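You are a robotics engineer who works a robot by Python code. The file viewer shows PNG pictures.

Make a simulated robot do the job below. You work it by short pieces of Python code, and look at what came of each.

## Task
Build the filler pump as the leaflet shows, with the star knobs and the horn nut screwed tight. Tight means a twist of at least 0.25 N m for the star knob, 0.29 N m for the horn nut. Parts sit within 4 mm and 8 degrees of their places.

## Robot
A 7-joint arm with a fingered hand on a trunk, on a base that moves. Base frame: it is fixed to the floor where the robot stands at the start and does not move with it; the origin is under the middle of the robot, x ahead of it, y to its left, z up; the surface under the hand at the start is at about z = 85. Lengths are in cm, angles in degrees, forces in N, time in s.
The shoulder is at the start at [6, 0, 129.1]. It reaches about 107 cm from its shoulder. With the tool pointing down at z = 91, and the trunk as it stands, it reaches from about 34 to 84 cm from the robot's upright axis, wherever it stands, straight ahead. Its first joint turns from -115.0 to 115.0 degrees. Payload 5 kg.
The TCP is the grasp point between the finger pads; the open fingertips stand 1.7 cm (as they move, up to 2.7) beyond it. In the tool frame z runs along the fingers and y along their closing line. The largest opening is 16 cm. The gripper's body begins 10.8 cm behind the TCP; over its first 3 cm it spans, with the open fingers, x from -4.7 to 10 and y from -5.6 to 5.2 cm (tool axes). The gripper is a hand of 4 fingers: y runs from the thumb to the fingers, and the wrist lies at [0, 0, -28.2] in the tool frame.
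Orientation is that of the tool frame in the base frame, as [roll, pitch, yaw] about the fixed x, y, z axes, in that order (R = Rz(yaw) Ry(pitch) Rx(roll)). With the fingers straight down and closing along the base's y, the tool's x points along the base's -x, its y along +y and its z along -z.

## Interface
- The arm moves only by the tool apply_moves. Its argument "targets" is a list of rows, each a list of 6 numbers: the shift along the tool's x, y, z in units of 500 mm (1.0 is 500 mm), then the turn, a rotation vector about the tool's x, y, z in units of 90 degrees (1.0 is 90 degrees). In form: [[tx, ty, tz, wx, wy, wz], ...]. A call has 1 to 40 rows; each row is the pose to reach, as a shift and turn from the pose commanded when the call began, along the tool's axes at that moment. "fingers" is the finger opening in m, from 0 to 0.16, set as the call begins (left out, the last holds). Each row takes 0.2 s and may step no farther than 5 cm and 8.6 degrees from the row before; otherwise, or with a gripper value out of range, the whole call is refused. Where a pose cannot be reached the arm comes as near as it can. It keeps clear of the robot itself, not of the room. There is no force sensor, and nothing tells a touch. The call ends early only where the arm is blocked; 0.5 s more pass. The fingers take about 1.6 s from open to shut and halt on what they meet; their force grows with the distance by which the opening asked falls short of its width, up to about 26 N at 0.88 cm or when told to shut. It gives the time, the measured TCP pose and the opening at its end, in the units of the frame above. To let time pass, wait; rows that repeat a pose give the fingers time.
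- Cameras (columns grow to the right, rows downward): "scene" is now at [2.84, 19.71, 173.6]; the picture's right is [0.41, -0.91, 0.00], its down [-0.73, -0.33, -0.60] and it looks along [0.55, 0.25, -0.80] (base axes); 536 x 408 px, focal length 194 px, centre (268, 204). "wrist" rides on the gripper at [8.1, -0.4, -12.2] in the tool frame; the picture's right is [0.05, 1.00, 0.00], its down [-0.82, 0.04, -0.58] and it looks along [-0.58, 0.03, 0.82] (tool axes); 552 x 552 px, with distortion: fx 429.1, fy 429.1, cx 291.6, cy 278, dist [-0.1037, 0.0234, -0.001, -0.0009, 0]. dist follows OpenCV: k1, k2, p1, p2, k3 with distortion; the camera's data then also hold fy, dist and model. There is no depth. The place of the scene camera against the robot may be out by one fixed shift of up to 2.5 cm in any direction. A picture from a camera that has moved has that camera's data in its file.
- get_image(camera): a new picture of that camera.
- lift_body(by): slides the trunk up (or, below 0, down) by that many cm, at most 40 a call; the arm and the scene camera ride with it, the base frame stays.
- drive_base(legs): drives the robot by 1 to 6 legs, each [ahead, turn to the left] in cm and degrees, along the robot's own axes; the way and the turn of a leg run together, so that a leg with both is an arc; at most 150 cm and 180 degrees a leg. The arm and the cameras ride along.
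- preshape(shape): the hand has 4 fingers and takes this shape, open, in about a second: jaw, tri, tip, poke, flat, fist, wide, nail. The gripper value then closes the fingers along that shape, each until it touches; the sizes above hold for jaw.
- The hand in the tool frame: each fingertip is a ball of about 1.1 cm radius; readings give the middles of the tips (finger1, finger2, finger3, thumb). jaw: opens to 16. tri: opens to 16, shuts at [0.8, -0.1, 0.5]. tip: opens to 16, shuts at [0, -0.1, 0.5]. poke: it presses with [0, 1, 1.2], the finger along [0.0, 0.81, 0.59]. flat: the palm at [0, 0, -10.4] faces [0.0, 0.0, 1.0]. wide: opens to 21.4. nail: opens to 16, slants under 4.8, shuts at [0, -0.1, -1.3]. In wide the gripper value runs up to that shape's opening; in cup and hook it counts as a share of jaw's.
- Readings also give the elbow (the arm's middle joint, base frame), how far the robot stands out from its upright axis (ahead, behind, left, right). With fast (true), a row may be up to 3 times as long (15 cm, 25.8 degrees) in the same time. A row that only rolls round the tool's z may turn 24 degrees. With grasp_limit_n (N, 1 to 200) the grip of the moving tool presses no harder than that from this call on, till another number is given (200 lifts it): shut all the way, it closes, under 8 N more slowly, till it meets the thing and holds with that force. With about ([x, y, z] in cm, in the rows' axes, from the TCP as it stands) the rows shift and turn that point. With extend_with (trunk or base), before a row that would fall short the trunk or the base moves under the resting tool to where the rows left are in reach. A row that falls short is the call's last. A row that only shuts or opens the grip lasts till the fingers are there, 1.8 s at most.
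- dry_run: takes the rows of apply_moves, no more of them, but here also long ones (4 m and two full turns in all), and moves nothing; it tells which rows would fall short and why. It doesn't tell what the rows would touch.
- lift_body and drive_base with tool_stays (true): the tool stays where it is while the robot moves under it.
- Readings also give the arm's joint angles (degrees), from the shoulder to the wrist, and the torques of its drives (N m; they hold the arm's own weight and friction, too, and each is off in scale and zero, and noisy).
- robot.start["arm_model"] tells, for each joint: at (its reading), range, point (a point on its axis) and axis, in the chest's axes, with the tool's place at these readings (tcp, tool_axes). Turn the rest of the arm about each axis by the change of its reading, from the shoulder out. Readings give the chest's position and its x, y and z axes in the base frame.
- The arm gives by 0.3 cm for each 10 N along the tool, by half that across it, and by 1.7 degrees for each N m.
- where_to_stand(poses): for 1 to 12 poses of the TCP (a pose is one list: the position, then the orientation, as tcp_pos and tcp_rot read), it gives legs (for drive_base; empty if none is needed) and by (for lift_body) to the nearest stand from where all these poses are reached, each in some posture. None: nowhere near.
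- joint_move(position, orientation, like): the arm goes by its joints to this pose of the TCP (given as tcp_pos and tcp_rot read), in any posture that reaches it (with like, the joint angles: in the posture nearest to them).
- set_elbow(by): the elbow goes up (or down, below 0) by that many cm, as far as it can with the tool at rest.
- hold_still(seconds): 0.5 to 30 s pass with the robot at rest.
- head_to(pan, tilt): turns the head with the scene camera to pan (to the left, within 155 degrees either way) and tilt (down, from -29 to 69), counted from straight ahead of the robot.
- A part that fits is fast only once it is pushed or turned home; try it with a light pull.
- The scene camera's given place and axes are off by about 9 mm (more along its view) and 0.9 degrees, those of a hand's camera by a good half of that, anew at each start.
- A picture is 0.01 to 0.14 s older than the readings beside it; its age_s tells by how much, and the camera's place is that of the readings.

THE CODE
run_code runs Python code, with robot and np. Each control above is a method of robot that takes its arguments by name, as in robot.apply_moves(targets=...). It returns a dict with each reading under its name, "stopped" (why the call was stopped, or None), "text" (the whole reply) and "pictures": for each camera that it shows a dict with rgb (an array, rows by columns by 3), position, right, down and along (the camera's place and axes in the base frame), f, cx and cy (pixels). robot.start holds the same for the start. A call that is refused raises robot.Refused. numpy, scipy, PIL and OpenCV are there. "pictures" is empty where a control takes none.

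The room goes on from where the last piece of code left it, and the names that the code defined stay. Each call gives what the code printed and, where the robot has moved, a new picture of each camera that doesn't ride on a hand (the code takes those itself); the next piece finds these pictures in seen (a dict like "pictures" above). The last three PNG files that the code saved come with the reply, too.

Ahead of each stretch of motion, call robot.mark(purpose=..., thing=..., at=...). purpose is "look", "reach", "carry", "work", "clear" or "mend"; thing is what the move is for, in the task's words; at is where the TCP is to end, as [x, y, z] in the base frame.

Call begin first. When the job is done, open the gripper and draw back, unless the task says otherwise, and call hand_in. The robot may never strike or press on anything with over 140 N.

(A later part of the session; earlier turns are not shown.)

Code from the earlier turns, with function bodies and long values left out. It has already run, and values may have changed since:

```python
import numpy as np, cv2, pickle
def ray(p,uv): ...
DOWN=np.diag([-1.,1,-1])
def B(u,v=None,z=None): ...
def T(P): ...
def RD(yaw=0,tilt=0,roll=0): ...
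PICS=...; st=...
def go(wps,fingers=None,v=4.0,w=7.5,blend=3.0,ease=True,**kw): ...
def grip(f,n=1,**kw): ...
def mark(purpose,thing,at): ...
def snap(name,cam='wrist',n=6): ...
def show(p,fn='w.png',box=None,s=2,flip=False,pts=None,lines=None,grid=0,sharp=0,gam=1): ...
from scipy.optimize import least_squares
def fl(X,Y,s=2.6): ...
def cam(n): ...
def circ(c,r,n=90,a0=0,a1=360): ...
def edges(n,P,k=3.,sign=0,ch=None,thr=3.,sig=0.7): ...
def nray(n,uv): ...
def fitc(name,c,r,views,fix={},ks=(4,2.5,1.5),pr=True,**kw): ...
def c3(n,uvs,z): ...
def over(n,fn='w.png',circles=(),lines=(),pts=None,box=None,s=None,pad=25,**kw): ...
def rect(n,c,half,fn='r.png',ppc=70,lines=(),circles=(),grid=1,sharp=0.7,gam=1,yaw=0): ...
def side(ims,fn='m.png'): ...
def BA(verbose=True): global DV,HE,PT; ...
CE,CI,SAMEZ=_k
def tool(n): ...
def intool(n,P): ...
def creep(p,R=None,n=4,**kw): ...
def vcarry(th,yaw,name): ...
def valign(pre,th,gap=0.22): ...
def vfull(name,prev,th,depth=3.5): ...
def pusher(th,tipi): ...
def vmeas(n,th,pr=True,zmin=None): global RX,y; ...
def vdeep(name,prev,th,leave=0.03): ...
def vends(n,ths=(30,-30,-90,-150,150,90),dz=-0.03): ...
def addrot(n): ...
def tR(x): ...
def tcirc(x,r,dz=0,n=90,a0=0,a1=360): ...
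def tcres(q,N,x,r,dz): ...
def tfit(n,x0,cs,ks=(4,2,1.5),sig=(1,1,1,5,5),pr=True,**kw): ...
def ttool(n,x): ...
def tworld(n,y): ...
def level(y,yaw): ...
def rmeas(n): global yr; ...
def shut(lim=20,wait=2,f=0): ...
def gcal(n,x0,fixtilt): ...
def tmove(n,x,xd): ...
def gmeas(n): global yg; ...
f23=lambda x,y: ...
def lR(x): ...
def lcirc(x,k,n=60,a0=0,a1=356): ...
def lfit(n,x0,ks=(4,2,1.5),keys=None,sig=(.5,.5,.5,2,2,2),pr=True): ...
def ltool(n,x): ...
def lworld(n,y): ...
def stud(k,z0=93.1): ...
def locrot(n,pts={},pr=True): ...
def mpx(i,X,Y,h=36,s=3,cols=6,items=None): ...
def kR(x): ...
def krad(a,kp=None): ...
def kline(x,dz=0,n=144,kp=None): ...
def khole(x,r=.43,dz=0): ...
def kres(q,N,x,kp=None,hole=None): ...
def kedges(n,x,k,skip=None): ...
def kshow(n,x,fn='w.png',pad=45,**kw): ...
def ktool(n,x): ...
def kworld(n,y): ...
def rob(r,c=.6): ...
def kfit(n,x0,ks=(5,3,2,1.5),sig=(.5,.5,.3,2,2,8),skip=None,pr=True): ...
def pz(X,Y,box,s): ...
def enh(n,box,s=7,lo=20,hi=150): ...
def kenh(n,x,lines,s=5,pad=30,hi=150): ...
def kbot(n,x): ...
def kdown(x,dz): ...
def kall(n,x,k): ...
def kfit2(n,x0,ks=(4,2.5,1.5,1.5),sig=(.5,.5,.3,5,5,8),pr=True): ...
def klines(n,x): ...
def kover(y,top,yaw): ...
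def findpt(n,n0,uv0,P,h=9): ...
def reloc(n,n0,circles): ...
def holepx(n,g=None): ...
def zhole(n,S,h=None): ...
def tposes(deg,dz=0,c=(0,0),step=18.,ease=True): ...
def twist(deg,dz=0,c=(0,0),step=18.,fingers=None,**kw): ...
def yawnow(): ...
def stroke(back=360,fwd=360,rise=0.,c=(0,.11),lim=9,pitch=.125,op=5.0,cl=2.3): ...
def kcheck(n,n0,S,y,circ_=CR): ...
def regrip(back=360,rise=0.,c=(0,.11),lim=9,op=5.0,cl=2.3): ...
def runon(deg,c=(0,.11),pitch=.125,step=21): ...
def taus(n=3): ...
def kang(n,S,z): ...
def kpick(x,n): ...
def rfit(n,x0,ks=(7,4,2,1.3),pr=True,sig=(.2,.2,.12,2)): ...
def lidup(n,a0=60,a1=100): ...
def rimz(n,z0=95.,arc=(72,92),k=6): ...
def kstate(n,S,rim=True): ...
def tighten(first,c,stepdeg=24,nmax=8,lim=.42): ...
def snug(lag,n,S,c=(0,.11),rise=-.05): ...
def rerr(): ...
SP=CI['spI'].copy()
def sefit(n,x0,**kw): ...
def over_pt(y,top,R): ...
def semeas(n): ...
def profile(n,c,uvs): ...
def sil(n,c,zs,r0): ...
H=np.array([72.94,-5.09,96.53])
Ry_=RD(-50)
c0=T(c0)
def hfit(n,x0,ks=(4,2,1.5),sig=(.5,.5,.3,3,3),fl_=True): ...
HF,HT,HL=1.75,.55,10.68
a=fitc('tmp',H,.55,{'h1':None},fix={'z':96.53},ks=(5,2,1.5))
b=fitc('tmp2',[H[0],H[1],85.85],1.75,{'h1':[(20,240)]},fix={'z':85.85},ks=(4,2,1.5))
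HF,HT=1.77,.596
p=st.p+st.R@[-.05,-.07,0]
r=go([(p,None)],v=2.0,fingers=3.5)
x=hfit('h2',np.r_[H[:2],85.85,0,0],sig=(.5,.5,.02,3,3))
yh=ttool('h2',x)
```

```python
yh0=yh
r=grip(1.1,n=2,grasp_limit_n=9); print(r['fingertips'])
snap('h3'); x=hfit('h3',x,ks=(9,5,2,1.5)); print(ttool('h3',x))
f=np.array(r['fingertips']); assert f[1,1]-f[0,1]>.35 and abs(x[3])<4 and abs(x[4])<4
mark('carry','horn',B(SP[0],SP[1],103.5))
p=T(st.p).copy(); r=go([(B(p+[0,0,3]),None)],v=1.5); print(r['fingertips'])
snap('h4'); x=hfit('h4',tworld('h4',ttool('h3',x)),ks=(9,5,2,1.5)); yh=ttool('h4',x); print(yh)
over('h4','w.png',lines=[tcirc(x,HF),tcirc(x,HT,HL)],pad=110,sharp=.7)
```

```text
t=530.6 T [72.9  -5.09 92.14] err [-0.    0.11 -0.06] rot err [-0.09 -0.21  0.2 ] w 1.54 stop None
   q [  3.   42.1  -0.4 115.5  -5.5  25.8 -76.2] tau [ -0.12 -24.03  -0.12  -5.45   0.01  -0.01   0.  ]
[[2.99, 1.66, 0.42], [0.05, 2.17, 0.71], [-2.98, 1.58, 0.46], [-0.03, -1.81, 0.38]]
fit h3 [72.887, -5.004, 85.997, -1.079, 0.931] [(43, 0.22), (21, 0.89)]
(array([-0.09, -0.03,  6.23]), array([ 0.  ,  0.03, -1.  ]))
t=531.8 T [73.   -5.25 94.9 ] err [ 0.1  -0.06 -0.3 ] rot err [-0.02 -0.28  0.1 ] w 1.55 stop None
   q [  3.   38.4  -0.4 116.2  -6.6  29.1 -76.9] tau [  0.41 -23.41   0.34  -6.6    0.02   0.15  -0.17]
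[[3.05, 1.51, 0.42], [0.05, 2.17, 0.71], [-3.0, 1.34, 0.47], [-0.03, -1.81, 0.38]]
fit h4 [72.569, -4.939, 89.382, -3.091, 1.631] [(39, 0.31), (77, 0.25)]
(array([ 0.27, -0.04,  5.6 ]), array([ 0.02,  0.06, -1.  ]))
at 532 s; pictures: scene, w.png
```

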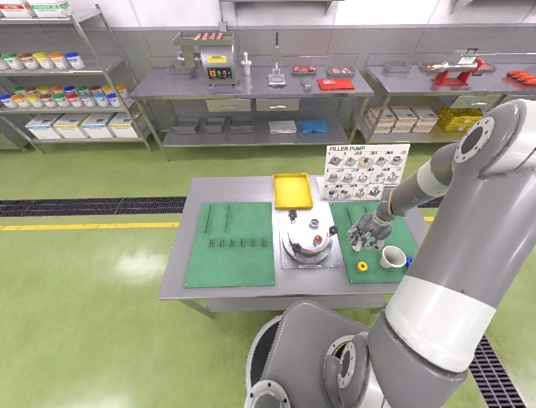

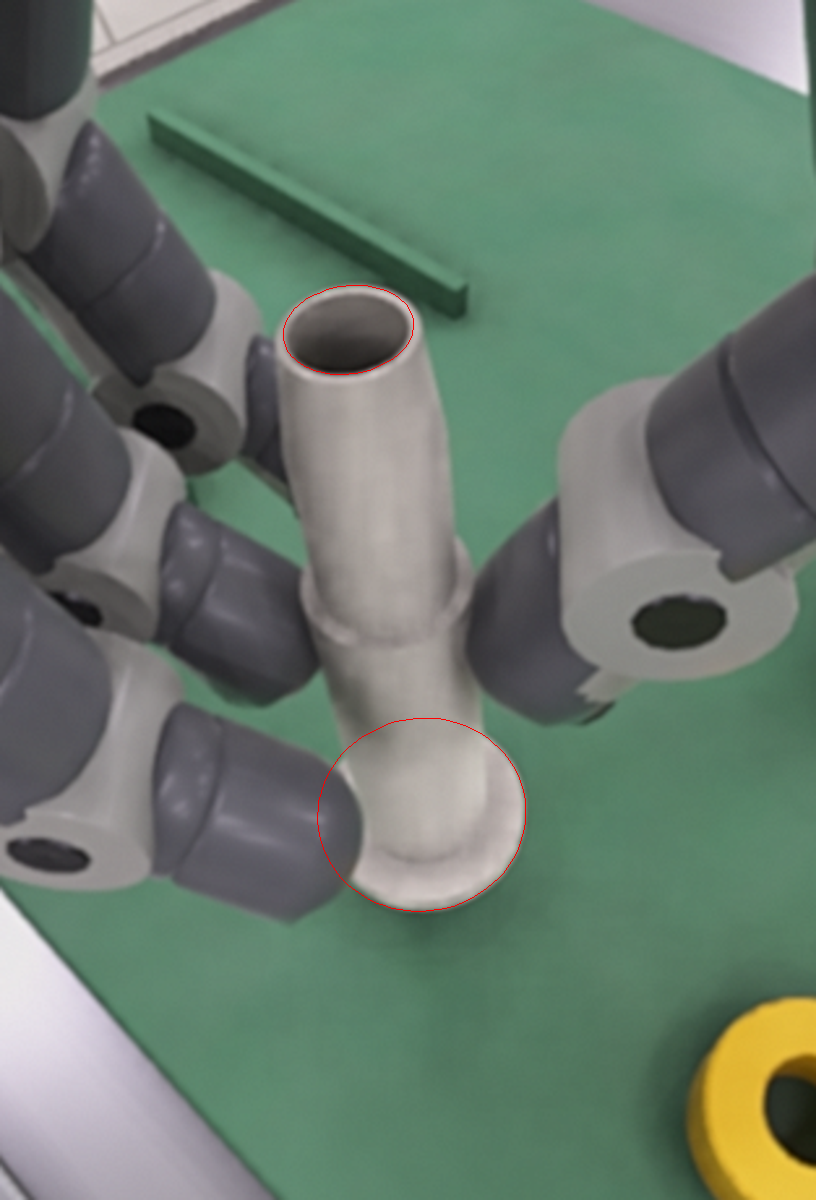

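```python
src='''
def pyaw(n): return np.degrees(np.arctan2(*(tool(n)[1]@DOWN)[[1,0],0]))
def gfit(n,x0,cs,ks=(6,3,2,1.5),sig=(.5,.5,.1,5,5),pr=True):
    "cs: [(r,dz,arcs relative to the view's yaw,kw)]"
    q=cam(n); x0=np.array(x0,float); x=x0.copy(); yw=pyaw(n)
    for k in ks:
        E=[(r,dz,nray(n,e)) for r,dz,ar,kw in cs for e in [np.vstack([edges(n,tcirc(x,r,dz,max(6,int((a1-a0)/4)),yw+a0,yw+a1),k,**kw) for a0,a1 in (ar or [(0,356)])])] if len(e)>2]
        c=max(.6,k/2.5)
        x=least_squares(lambda x:np.concatenate([rob(tcres(q,N,x,r,dz),c)/.3*np.sqrt(min(1,12/len(N))) for r,dz,N in E]+[(x-x0)/np.array(sig)]),x).x
    if pr: print('fit',n,np.round(x,3).tolist(),[(len(N),round(float(np.median(np.abs(tcres(q,N,x,r,dz)))),2)) for r,dz,N in E])
    return x
def hfit(n,x0,fs=1,arc=(150,300),**kw):
    return gfit(n,x0,[(HF,0,[arc],dict(sign=fs)),(HT,HL,None,dict(sign=-1))],**kw)
'''
open('h11.py','w').write(src); exec(src)
x2_=hfit('h2',np.r_[H[:2],85.85,0,0],sig=(.5,.5,.3,3,3)); print(ttool('h2',x2_))
x=hfit('h4',tworld('h4',(np.array([-.06,-.05,6.25]),np.array([0,.06,-1.]))),ks=(9,5,2,1.5),sig=(.5,.5,.15,4,4)); yh=ttool('h4',x); print(yh)
over('h4','w.png',lines=[tcirc(x,HF),tcirc(x,HT,HL),tcirc(x,1.1,6.75)],pad=60,sharp=.7)
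```

```text
fit h2 [72.944, -4.937, 85.987, -0.35, -0.193] [(37, 0.12), (89, 0.13)]
(array([-0.06,  0.04,  6.18]), array([ 0.01,  0.  , -1.  ]))
fit h4 [72.657, -5.091, 88.891, -2.124, 3.196] [(37, 0.2), (89, 0.08)]
(array([ 0.1 , -0.07,  6.09]), array([-0.01,  0.07, -1.  ]))
at 532 s; pictures: w.png
```

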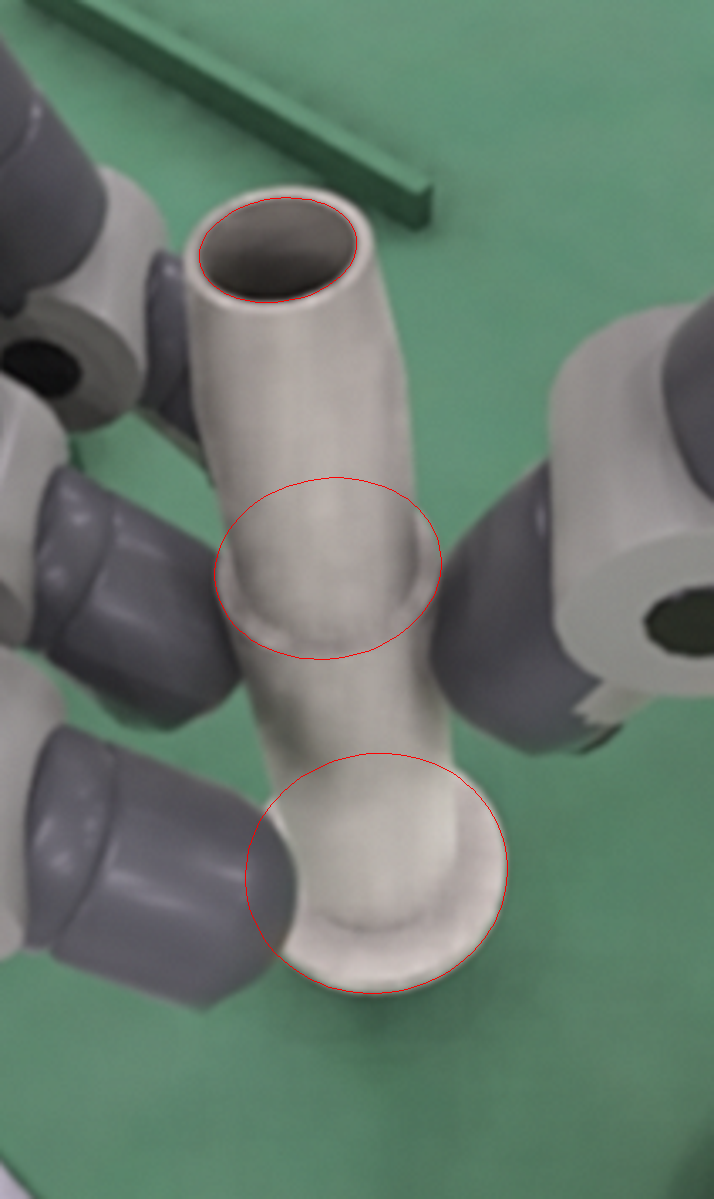

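```python
p=T(st.p).copy(); R1=level(yh,-50)
r=go([(B(p[0],p[1]+.5,106.5),R1),(B(SP[0],SP[1]-1,107.5),R1),(over_pt(yh[0],[SP[0],SP[1],98.75],R1),R1)],v=3.2)
snap('h5'); locrot('h5'); x=hfit('h5',tworld('h5',yh),fs=0,sig=(.5,.5,.1,4,4)); print(ttool('h5',x),'offset',x[:2]-SP[:2])
over('h5','w.png',lines=[tcirc(x,HF),tcirc(x,HT,HL),circ([SP[0],SP[1],96.8],1.7),circ([SP[0],SP[1],94.25],1.78)],box=(0,0,552,552),s=2.6,sharp=.7)
```

```text
t=534.7 T [ 73.6   13.65 104.67] err [ 0.03  0.02 -0.16] rot err [-0.16  0.24  0.22] w 1.55 stop None
   q [-13.2  20.3   5.7 127.7  -7.8  34.1 -56.6] tau [  0.06 -19.02   0.08  -8.21   0.07  -0.2   -0.04]
dv h5 [-0.07 -0.03 -0.05 -0.02  0.03  0.01]
fit h5 [73.777, 13.945, 98.729, 0.278, -0.128] [(35, 0.17), (89, 0.09)]
(array([ 0.1 , -0.03,  6.08]), array([-0.01,  0.06, -1.  ])) offset [-0.03  0.06]
at 535 s; pictures: scene, w.png
```

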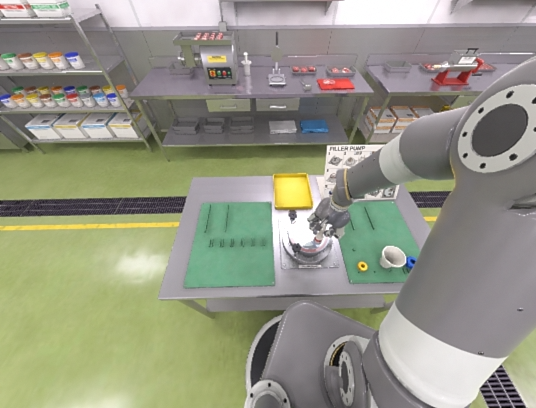

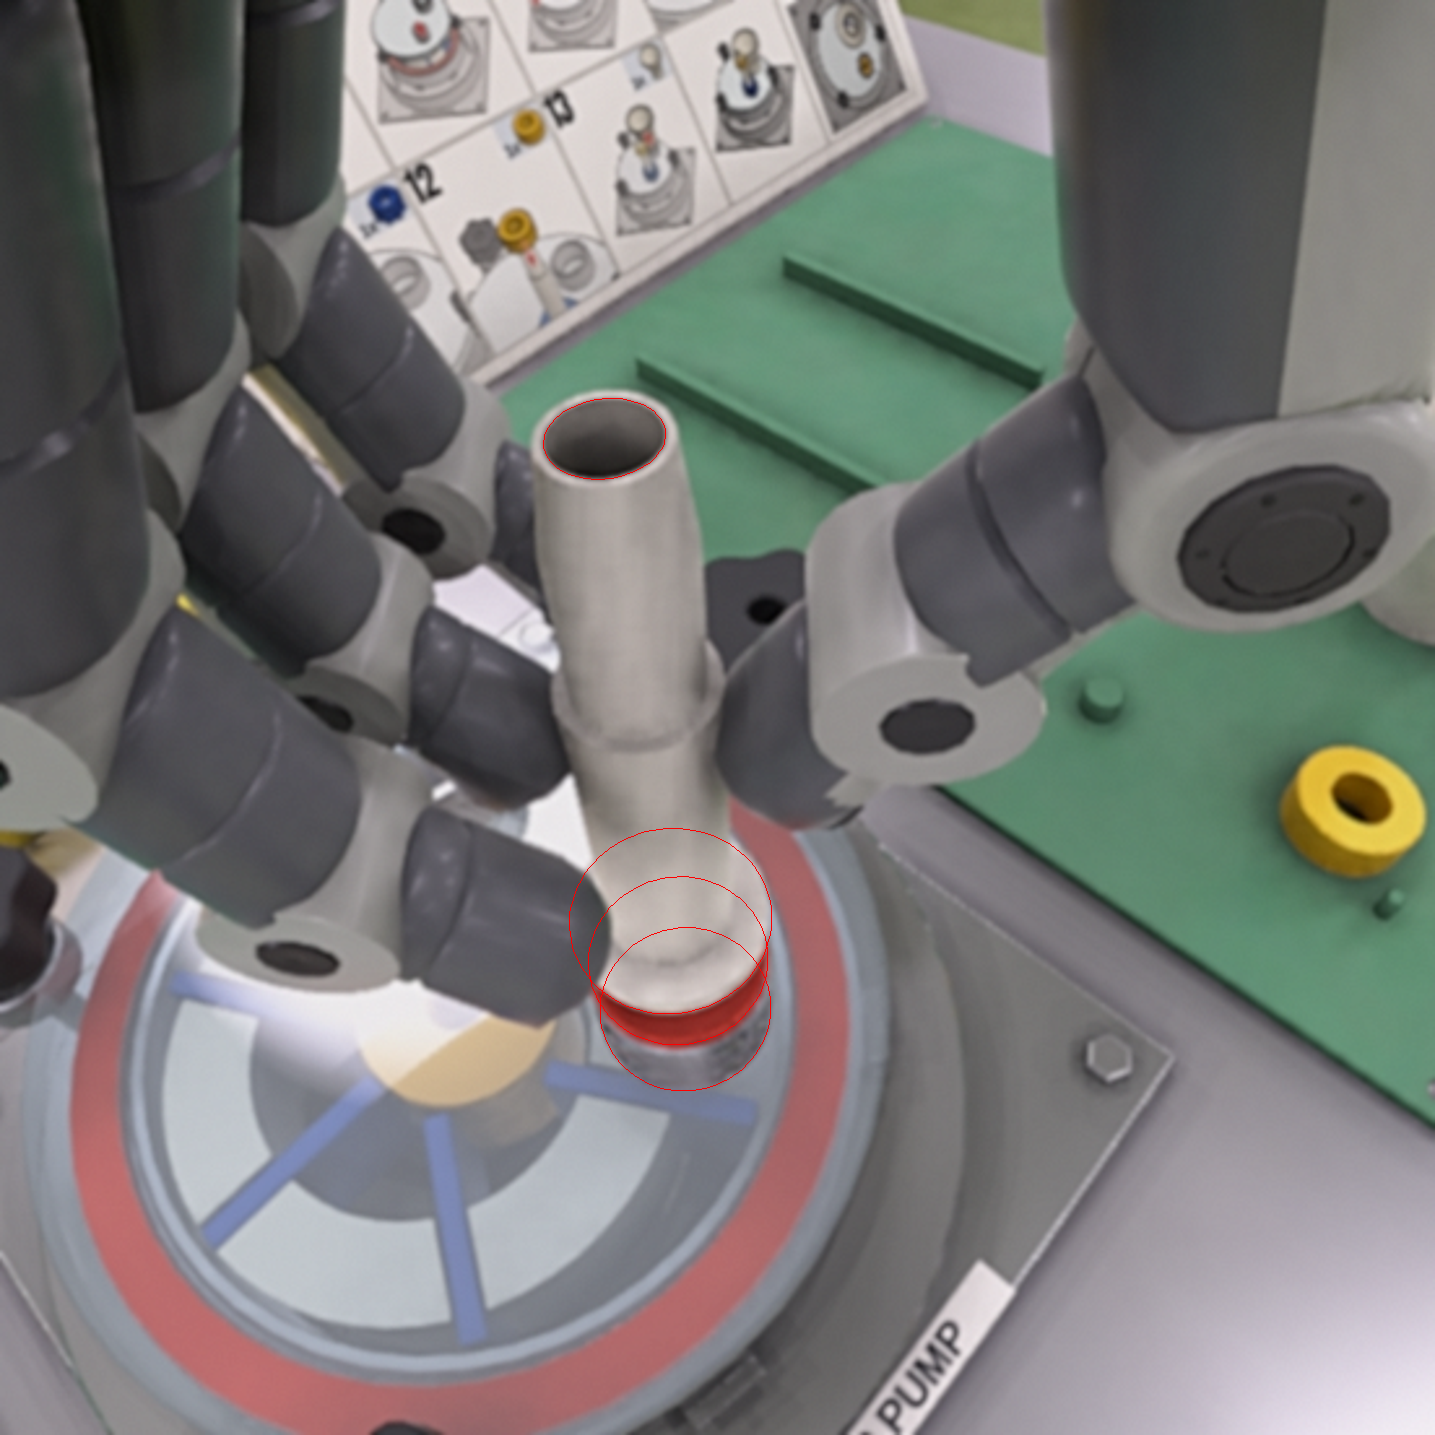

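```python
yh=ttool('h5',x); p=T(st.p).copy()
r=creep(B(p+[.02,-.03,-1.05]),n=7)
snap('h6'); locrot('h6'); x=hfit('h6',tworld('h6',yh),fs=0,sig=(.5,.5,.2,4,4)); print(ttool('h6',x),'offset',x[:2]-SP[:2],r['fingertips'])
over('h6','w.png',lines=[tcirc(x,HF),tcirc(x,HT,HL),circ([SP[0],SP[1],96.8],1.7)],pad=50,sharp=.7)
```

```text
t=536.4 T [ 73.53  13.52 103.67] err [-0.07 -0.08 -0.11] rot err [0.11 0.08 0.12] w 1.55 stop None
   q [-14.7  21.6   3.8 127.9  -5.8  32.1 -57.5] tau [  0.71 -18.39   0.49  -7.92   0.14  -0.12   0.17]
dv h6 [-0.   -0.11  0.03 -0.01  0.01 -0.04]
fit h6 [73.718, 13.948, 97.612, 0.941, -0.55] [(30, 0.36), (89, 0.07)]
(array([0.12, 0.02, 6.09]), array([-0.01,  0.05, -1.  ])) offset [-0.09  0.06] [[3.05, 1.51, 0.42], [0.05, 2.13, 0.65], [-3.0, 1.34, 0.47], [-0.03, -1.81, 0.38]]
at 542 s; pictures: scene, w.png
```

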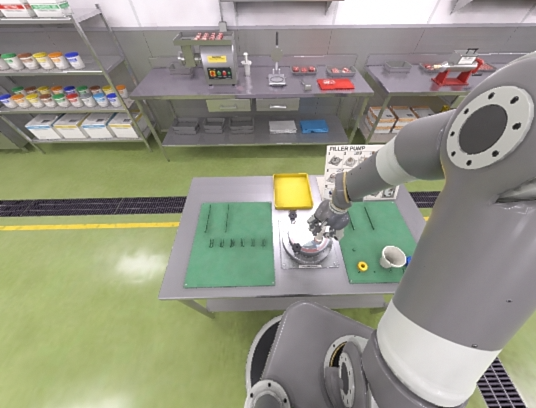

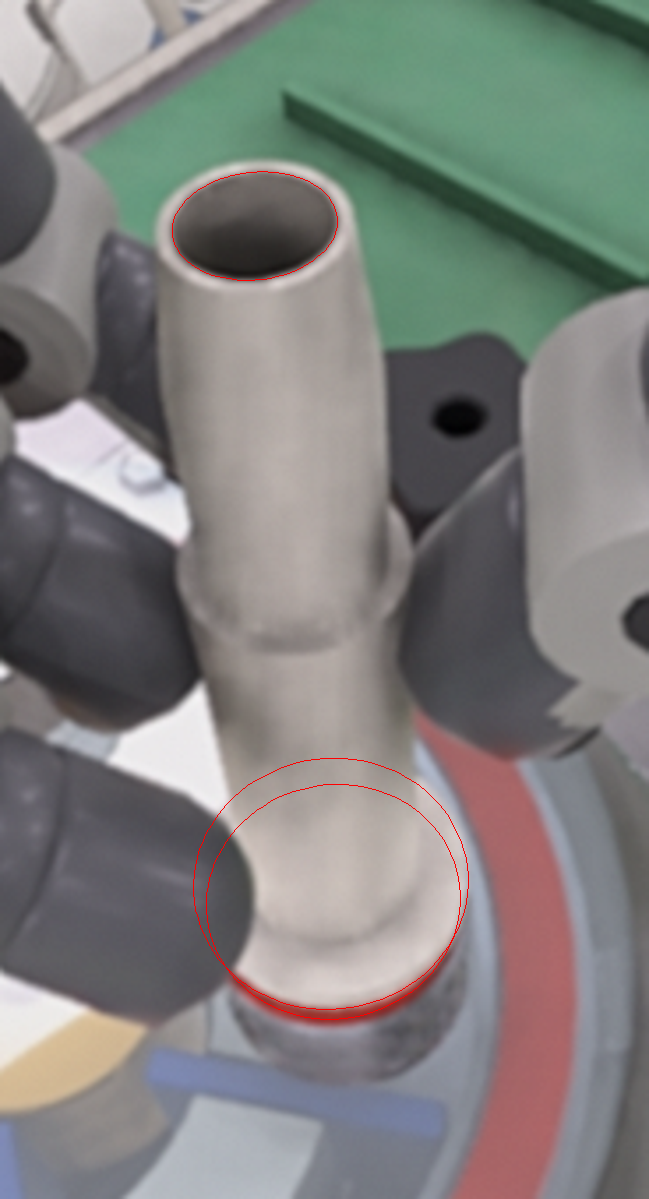

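```python
yh=ttool('h6',x); p=T(st.p).copy()
r=creep(B(p+[.05,0,-.65]),n=4)
snap('h7'); locrot('h7'); x=hfit('h7',tworld('h7',yh),fs=0,sig=(.5,.5,.2,4,4)); print(ttool('h7',x),'offset',x[:2]-SP[:2],r['fingertips'])
over('h7','w.png',lines=[tcirc(x,HF),tcirc(x,HT,HL),circ([SP[0],SP[1],96.8],1.7)],pad=50,sharp=.7)
```

```text
t=546.0 T [ 73.75  13.64 103.37] err [0.1  0.04 0.24] rot err [-0.02  0.23  0.22] w 1.62 stop None
   q [-14.9  22.2   3.8 127.7  -5.8  31.7 -57.3] tau [  1.24 -16.61  -0.58  -6.8   -0.02  -0.15   0.05]
dv h7 [-0.01 -0.04  0.17 -0.01 -0.   -0.  ]
fit h7 [73.74, 13.965, 97.375, 0.674, 0.276] [(36, 0.42), (89, 0.1)]
(array([ 0.15, -0.06,  6.02]), array([-0.02,  0.06, -1.  ])) offset [-0.07  0.08] [[3.05, 1.51, 0.42], [0.05, 2.13, 0.65], [-3.0, 1.34, 0.47], [0.02, -1.79, 0.25]]
at 546 s; pictures: scene, w.png
```

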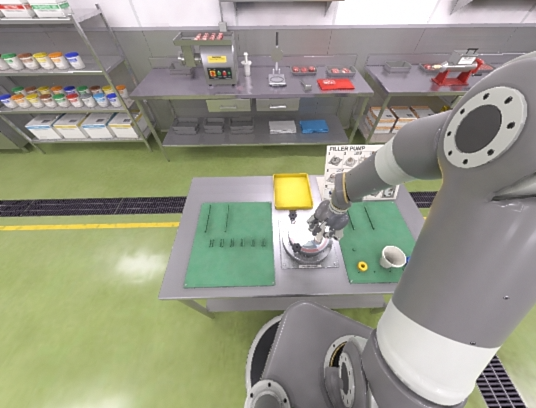

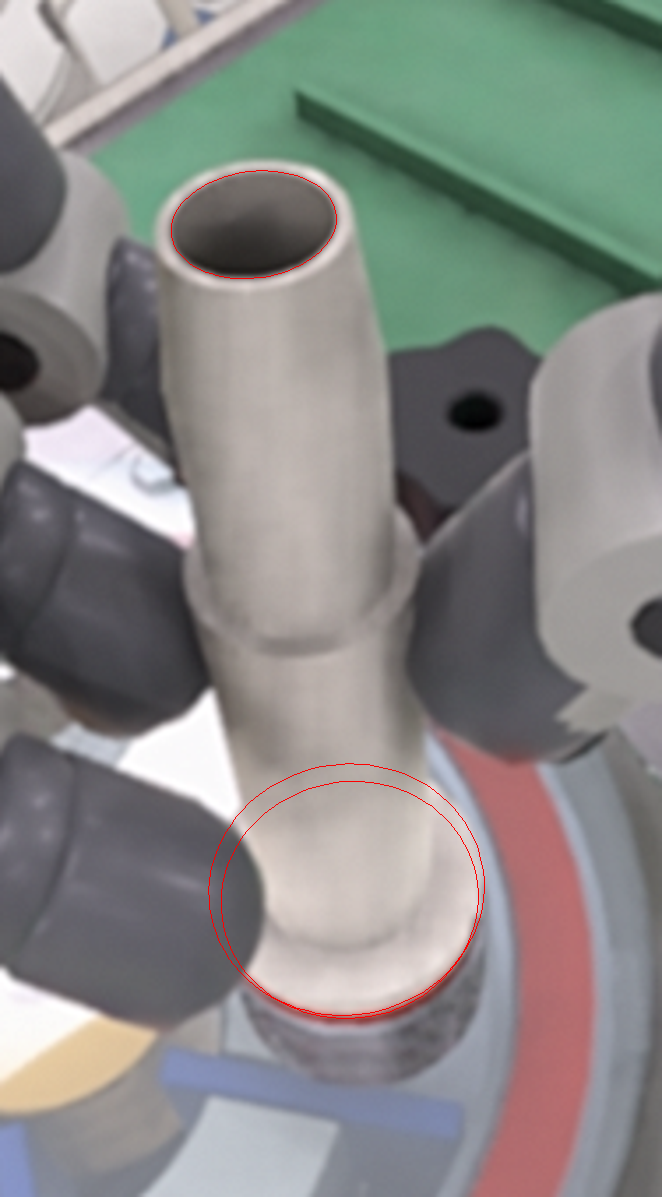

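```python
BLUE=(-1,0,1)
for z in (88.5,89,89.5):
    print(z,c3('w3',[fl(1146,1302),fl(1109,1340),fl(1150,1385),fl(1187,1345)],z),c3('m1',[fl(838,1308),fl(751,1398),fl(930,1400),fl(780,1335)],z))
show('k1','w.png',box=(0,0,150,200),s=6,flip=True,sharp=.7)
show('m1','w2.png',box=(120,0,340,130),s=5,flip=True,sharp=.7)
print([n for n in PICS if n[0]=='L'])
```

```text
88.5 (array([ 65.67, -28.2 ,  88.5 ]), np.float64(1.1592716984875524)) (array([ 65.54, -28.16,  88.5 ]), np.float64(1.1022043539547701))
89 (array([ 65.71, -28.01,  89.  ]), np.float64(1.1434873494921145)) (array([ 65.54, -28.1 ,  89.  ]), np.float64(1.067004895750718))
89.5 (array([ 65.76, -27.82,  89.5 ]), np.float64(1.1277030004959072)) (array([ 65.55, -28.03,  89.5 ]), np.float64(1.0318054375520194))
['L1', 'L2']
at 546 s; pictures: w.png, w2.png
```

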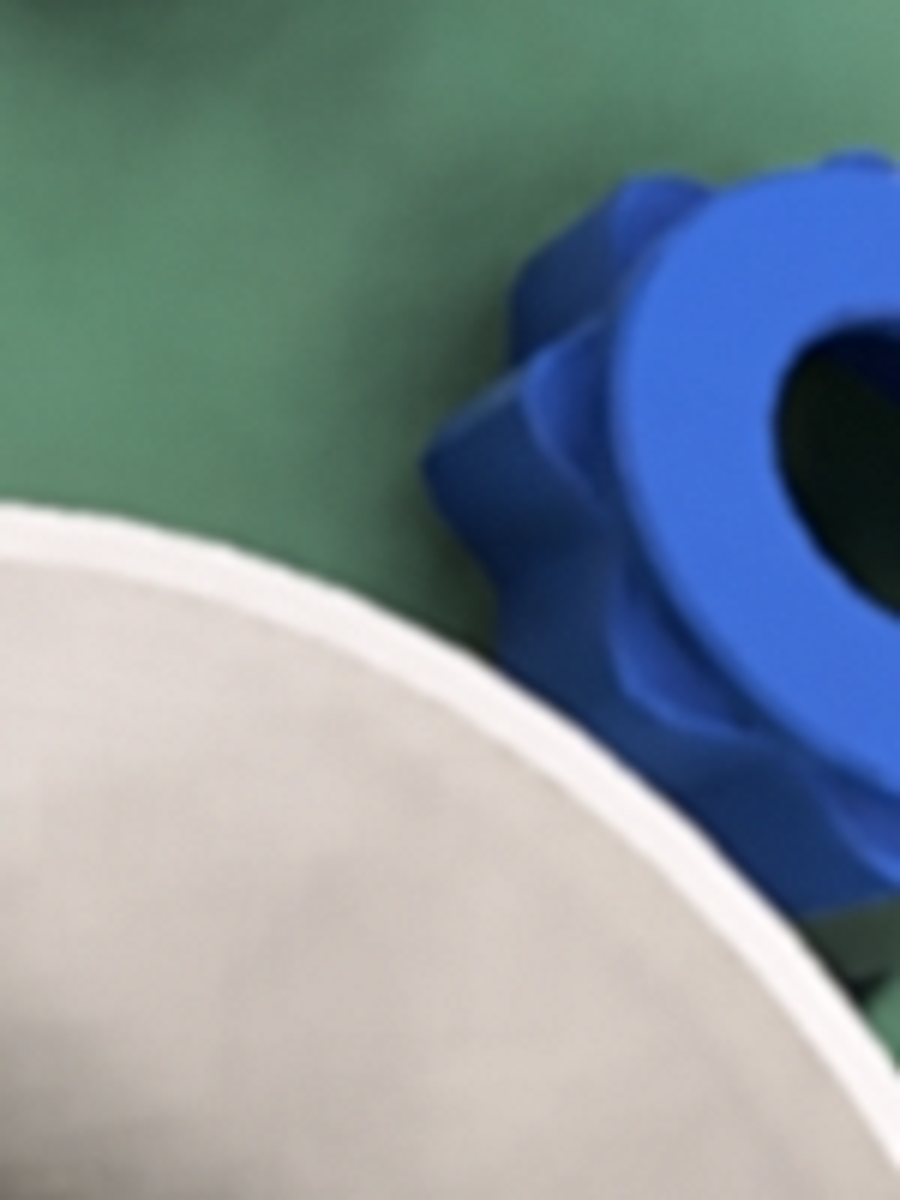

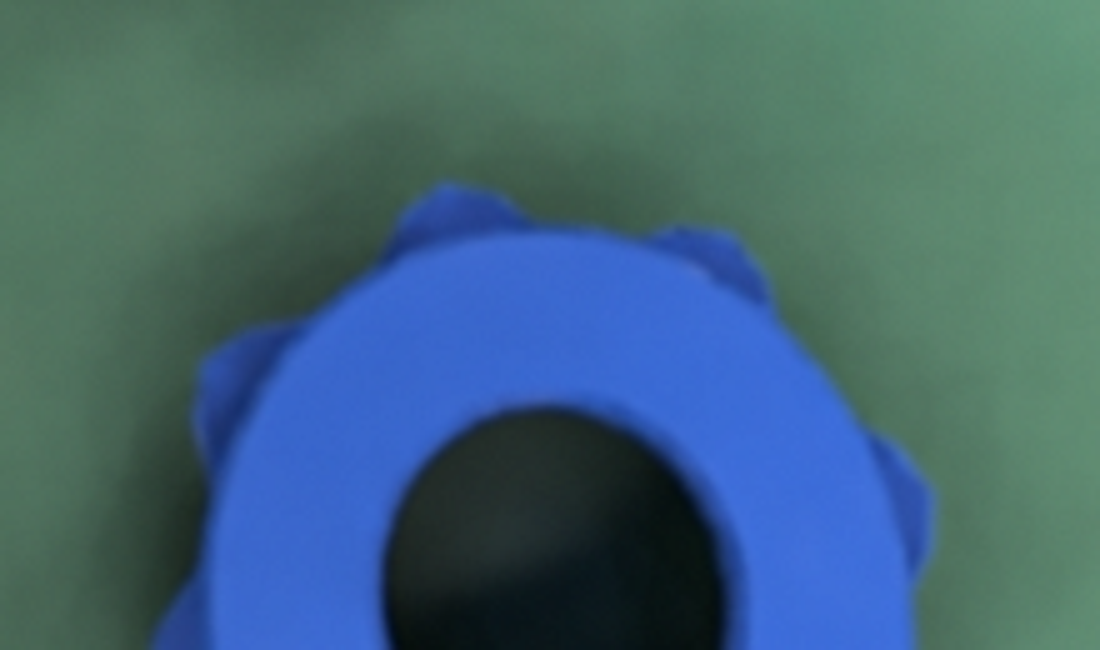

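```python
fitc('nO',[65.62,-28.2,88.5],2.3,{'w3':None,'m1':[(-100,70)],'k1':[(-20,140)]},ks=(5,3,2,1.5),sign=1,ch=(1,1,1)) if False else None
for z in (88.2,88.5,88.8):
    print(z,c3('w3',[fl(1072,1345),fl(1130,1262),fl(1219,1345),fl(1160,1428)],z),c3('m1',[fl(658,1400),fl(845,1214),fl(1026,1420),fl(715,1270)],z),c3('k1',[np.array([149.5-X/6,199.5-Y/6]) for X,Y in((615,380),(700,215),(850,168),(670,630),(850,790))],z))
side([rect('w3',[65.62,-28.2,88.],3.6,None,ppc=80),rect('m1',[65.62,-28.2,88.],3.6,None,ppc=80),rect('k1',[65.62,-28.2,88.],3.6,None,ppc=80)])
```

```text
88.2 (array([ 65.67, -28.24,  88.2 ]), np.float64(2.2723005180573823)) (array([ 65.52, -28.22,  88.2 ]), np.float64(2.2980491718491356)) (array([ 65.54, -28.27,  88.2 ]), np.float64(2.4141681974747105))
88.5 (array([ 65.69, -28.13,  88.5 ]), np.float64(2.2538875022060223)) (array([ 65.53, -28.18,  88.5 ]), np.float64(2.25484342691993)) (array([ 65.61, -28.05,  88.5 ]), np.float64(2.3739709463606435))
88.8 (array([ 65.72, -28.01,  88.8 ]), np.float64(2.2354744863543217)) (array([ 65.53, -28.14,  88.8 ]), np.float64(2.211637681992067)) (array([ 65.67, -27.84,  88.8 ]), np.float64(2.333773695247415))
at 546 s; pictures: m.png
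```

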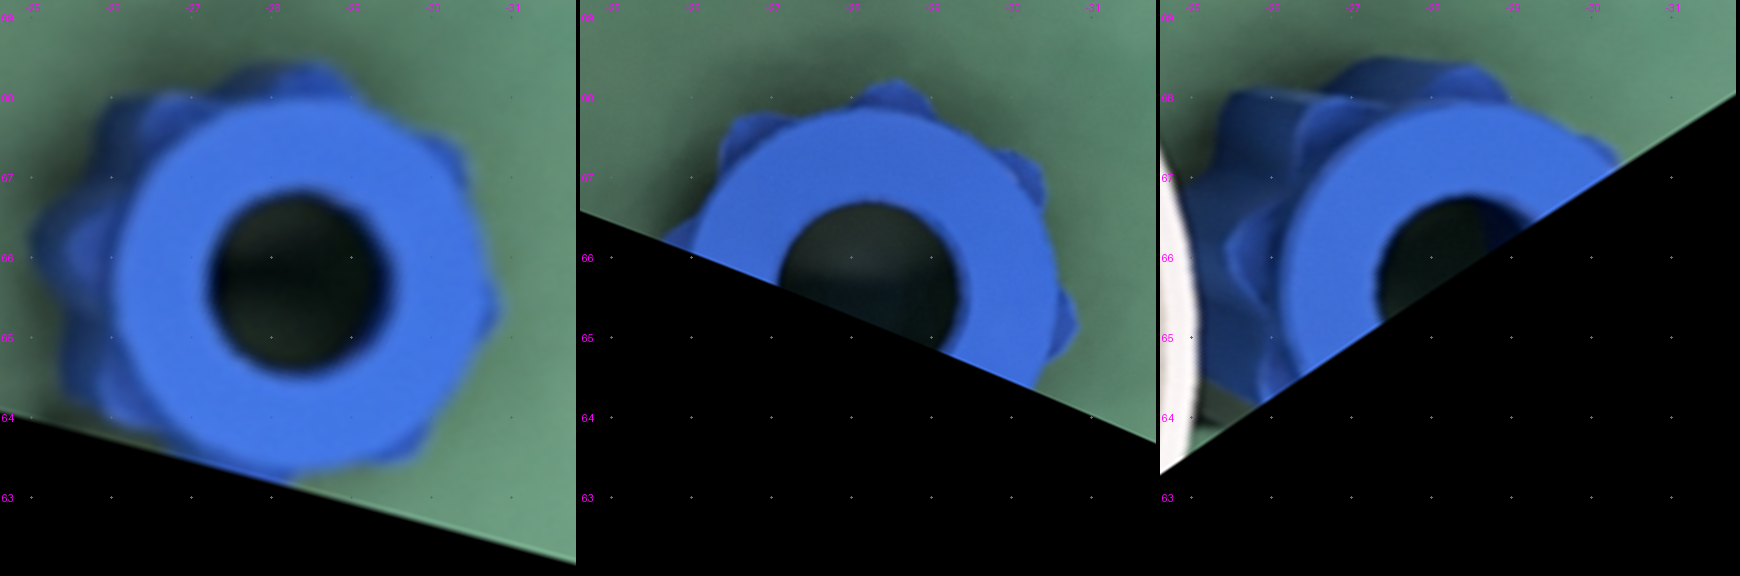

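```python
NU=np.array([65.57,-28.22,88.25]); p=T(st.p).copy()
mark('clear','horn',B(p[0],p[1],112))
grip(4.4,n=1,quiet=True)
r=go([(B(SP[0],SP[1],108),RD(-50)),(B(SP[0],SP[1],112),RD(-50))],v=2.5)
snap('h8')
mark('reach','horn nut',B(NU[0],NU[1],88.15))
r=go([(B(72,6,112),RD(-54)),(B(NU[0],NU[1],101),RD(-75)),(B(NU[0],NU[1],93),RD(-75))],v=4,fingers=6.6); print(r['fingertips'])
snap('u1'); show('u1','w.png',flip=True,s=2.6,sharp=.7)
locrot('h8'); x=hfit('h8',np.r_[SP[:2],97.3,0,0],fs=0,sig=(.1,.1,.1,3,3),arc=(90,270))
over('h8','w2.png',lines=[tcirc(x,HF),tcirc(x,HT,HL)],pad=60,sharp=.7)
```

```text
t=548.8 T [ 73.83  13.88 112.01] err [ 0.02 -0.    0.01] rot err [ 0.06 -0.08 -0.1 ] w 4.48 stop None
   q [-18.   13.3   2.4 123.  -14.   50.7 -57.7] tau [  0.02 -15.69  -0.42 -10.16  -0.02   0.08  -0.2 ]
t=552.3 T [ 65.58 -28.32  92.94] err [ 0.01 -0.1  -0.06] rot err [ 0.12 -0.07 -0.1 ] w 6.59 stop None
   q [ 22.   49.7  -7.7  96.   -0.2  40.8 -86.2] tau [ -0.67 -26.67  -1.87  -7.16   0.12  -0.11   0.02]
[[2.95, 4.35, 0.57], [0.09, 4.3, 0.66], [-3.03, 4.3, 0.54], [0.03, -4.54, 0.43]]
dv h8 [-0.12 -0.03  0.21  0.01  0.01  0.02]
fit h8 [73.839, 13.886, 97.191, 0.271, 0.402] [(45, 0.14), (89, 0.06)]
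at 552 s; pictures: scene, w.png, w2.png
```

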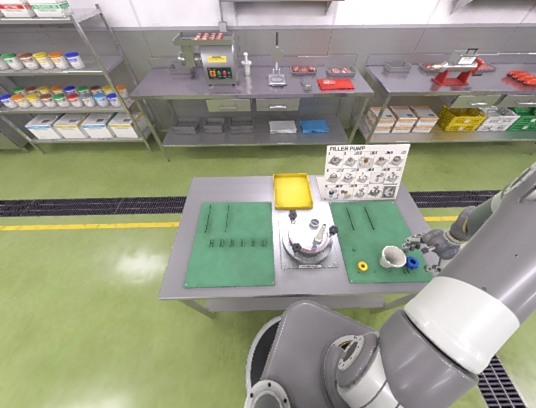

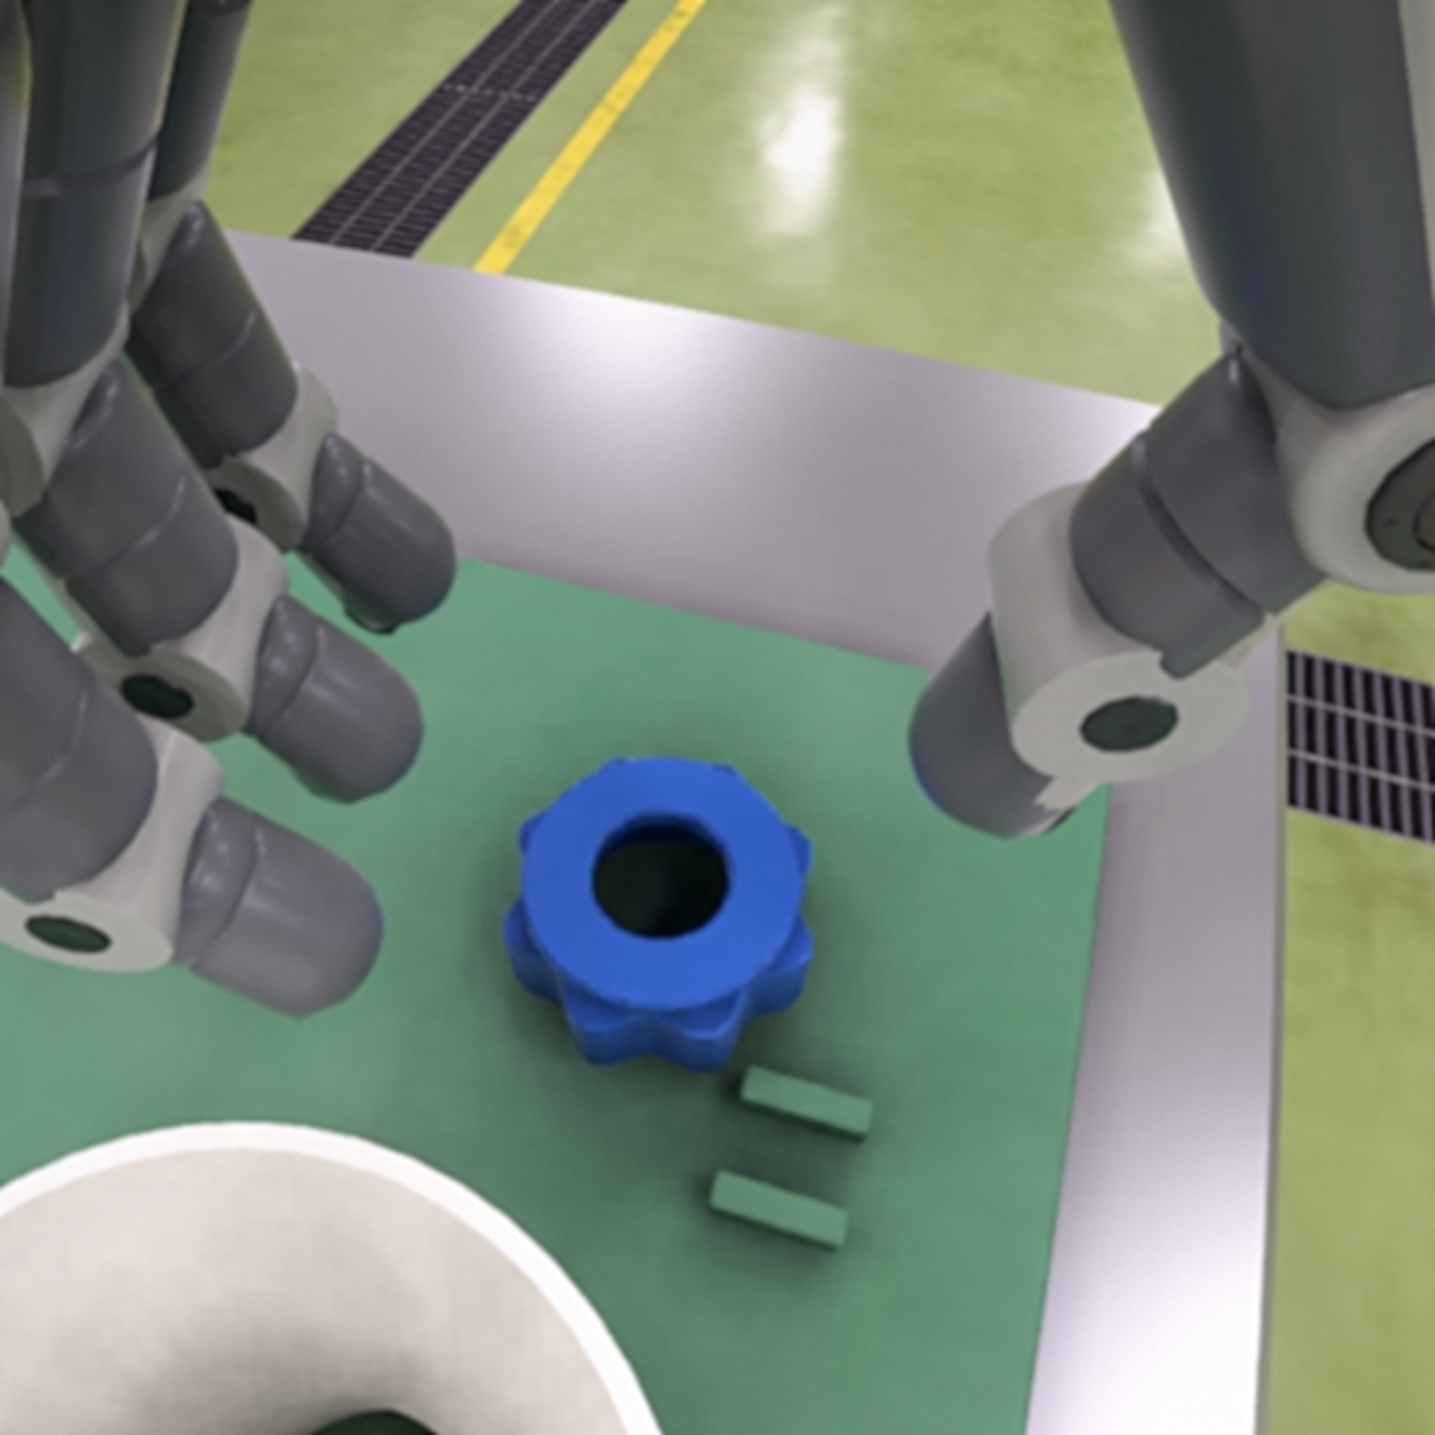

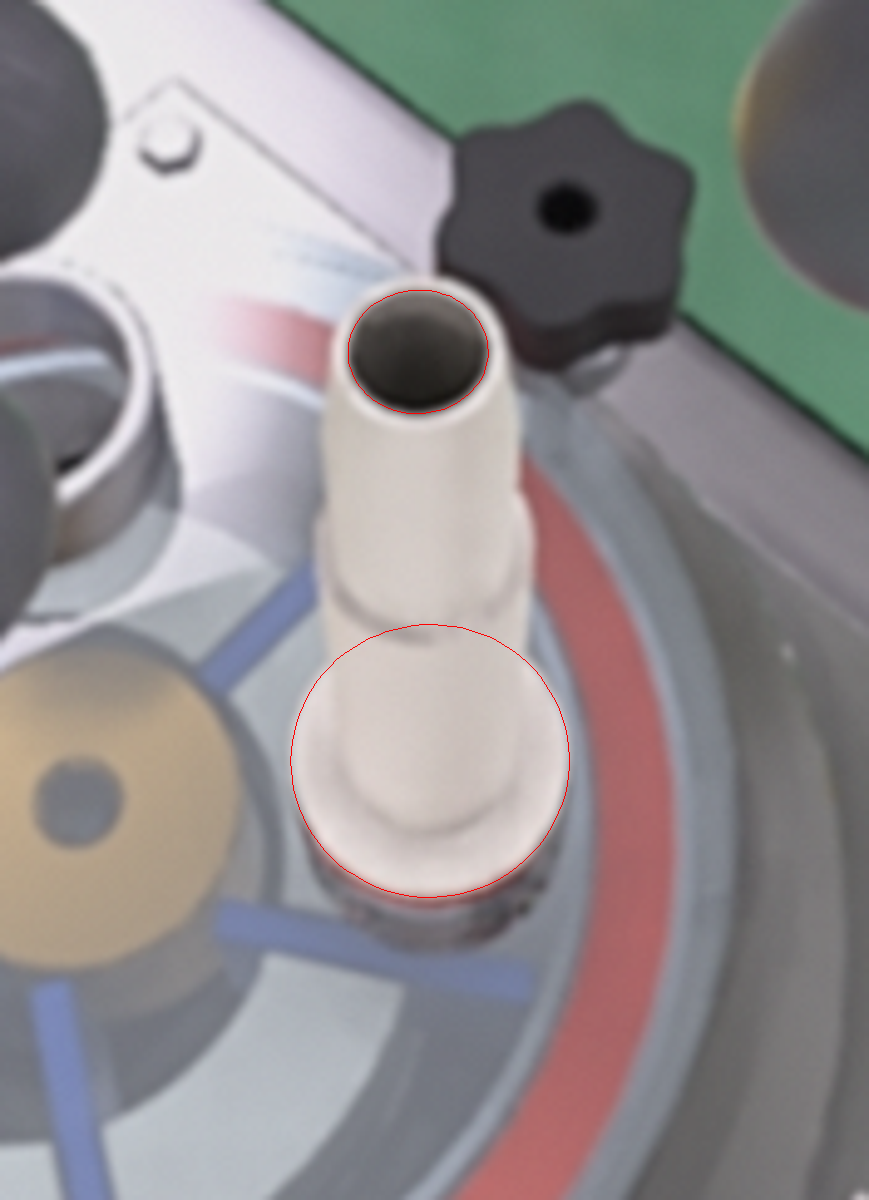

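```python
fitc('nI',NU,1.17,{'u1':[(25,185)],'w3':[(20,160)],'k1':[(20,120)],'m1':[(10,80)]},ks=(3,2,1.5),ch=(0,.5,.5))
fitc('nO',NU,2.3,{'u1':None,'w3':None,'k1':[(-10,130)],'m1':[(-95,65)]},ks=(2.5,1.5,1.5),ch=(0,0,1),sign=1)
a=fitc('tmp',NU,2.3,{'u1':None},ks=(2.5,1.5,1.5),ch=(0,0,1),sign=1,fix={'z':CI['nO'][2]}); print(intool('u1',a))
def nline(x,dz,r0=2.55,a=.22,n=160):
    t=np.linspace(0,2*np.pi,n+1); r=r0+a*np.cos(8*t); return np.c_[r*np.cos(t),r*np.sin(t),np.full(n+1,dz)]@kR(x).T+x[:3]
xn=np.r_[a[:3],0,0,-7.5]
over('u1','w.png',circles=['tmp','nI'],lines=[nline(xn,85.45-a[2]),nline(xn,-.8)],pad=15,sharp=.7,gam=.7)
```

```text
nI [65.695, -28.214, 88.356, 1.148] {'u1': (12, 33, 1.25), 'w3': (35, 35, 0.13), 'k1': (21, 21, 0.12), 'm1': (2, 5, 1.03)}
nO [65.68, -28.201, 88.323, 2.293] {'u1': (51, 86, 0.66), 'w3': (67, 79, 0.52), 'k1': (29, 31, 0.15), 'm1': (5, 12, 1.05)}
tmp [65.686, -28.148, 88.323, 2.288] {'u1': (75, 86, 0.28)}
[0.04 0.1  4.6 ]
at 552 s; pictures: w.png
```

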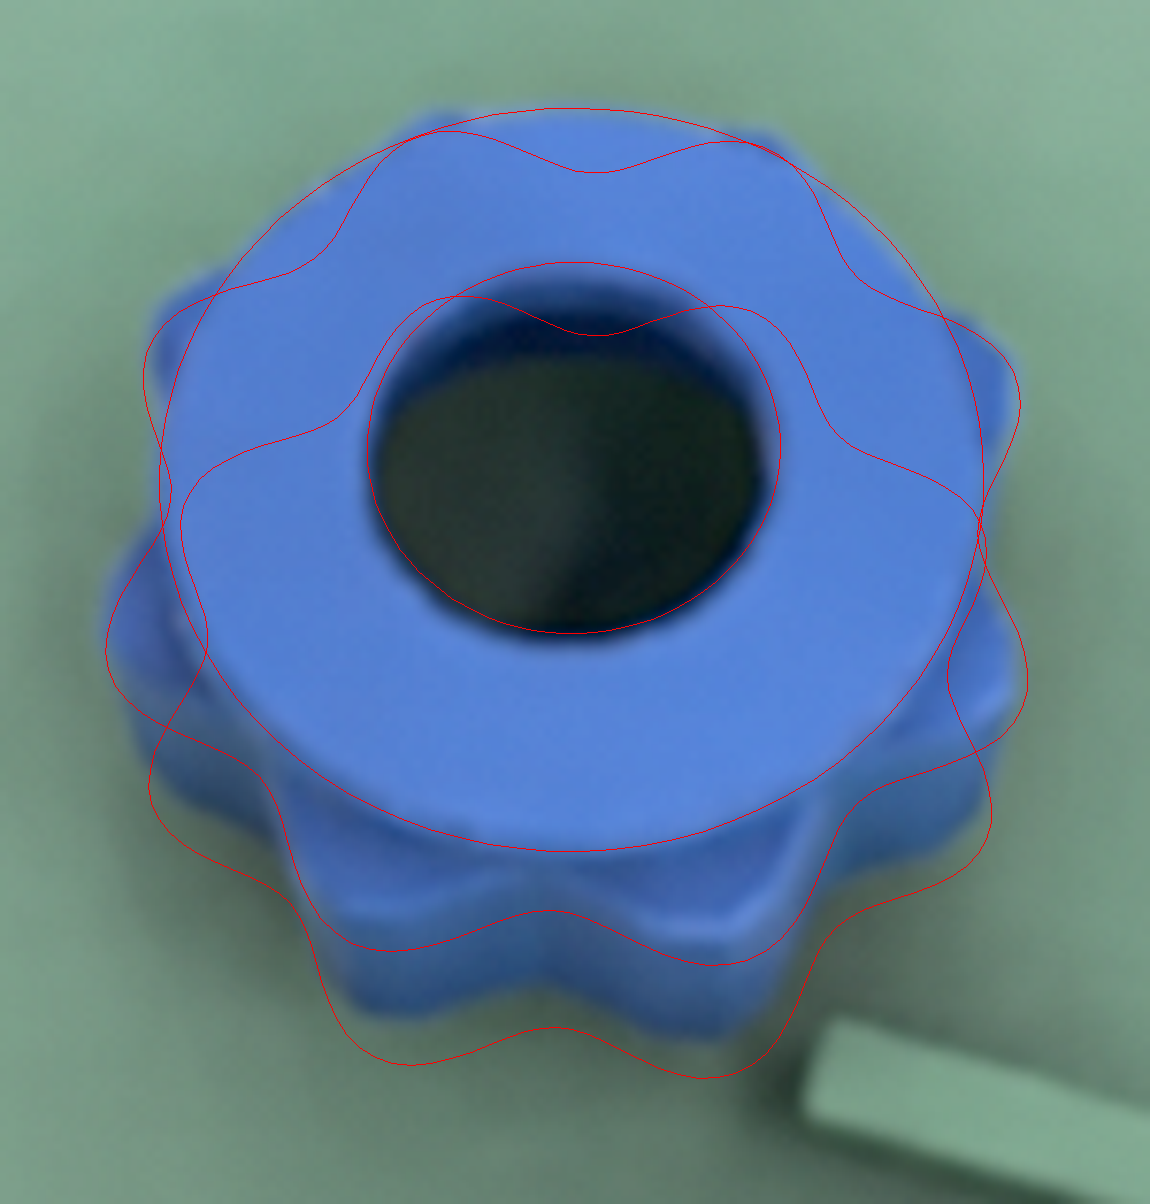

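```python
p=st.p+st.R@[.02,.08,0]; p[2]=88.1
r=go([(p,RD(-75))],v=2.3,fingers=6.0); print(r['fingertips'])
snap('u2')
a=fitc('tmp',CI['nO'][:3],2.3,{'u2':None},ks=(4,2.5,1.5),ch=(0,0,1),sign=1,fix={'z':88.32}); print(intool('u2',a))
xn=np.r_[a[:3],0,0,-7.5]
over('u2','w.png',circles=['tmp'],lines=[nline(xn,-2.15,2.53,.2),nline(xn,-.45,2.53,.2)],pad=60,sharp=.7,gam=.7)
```

```text
t=553.6 T [ 65.52 -28.06  88.1 ] err [-0.13  0.12  0.  ] rot err [ 0.22 -0.05 -0.1 ] w 6.02 stop None
   q [ 22.7  55.2  -6.5  94.4   1.2  36.1 -85. ] tau [  0.4  -27.52  -0.82  -7.85   0.17  -0.02  -0.18]
[[3.06, 4.09, 0.62], [0.0, 4.07, 0.6], [-3.05, 4.1, 0.63], [0.0, -4.18, 0.33]]
tmp [65.616, -28.166, 88.32, 2.293] {'u2': (66, 83, 0.22)}
[-0.09  0.03 -0.25]
at 554 s; pictures: scene, w.png
```

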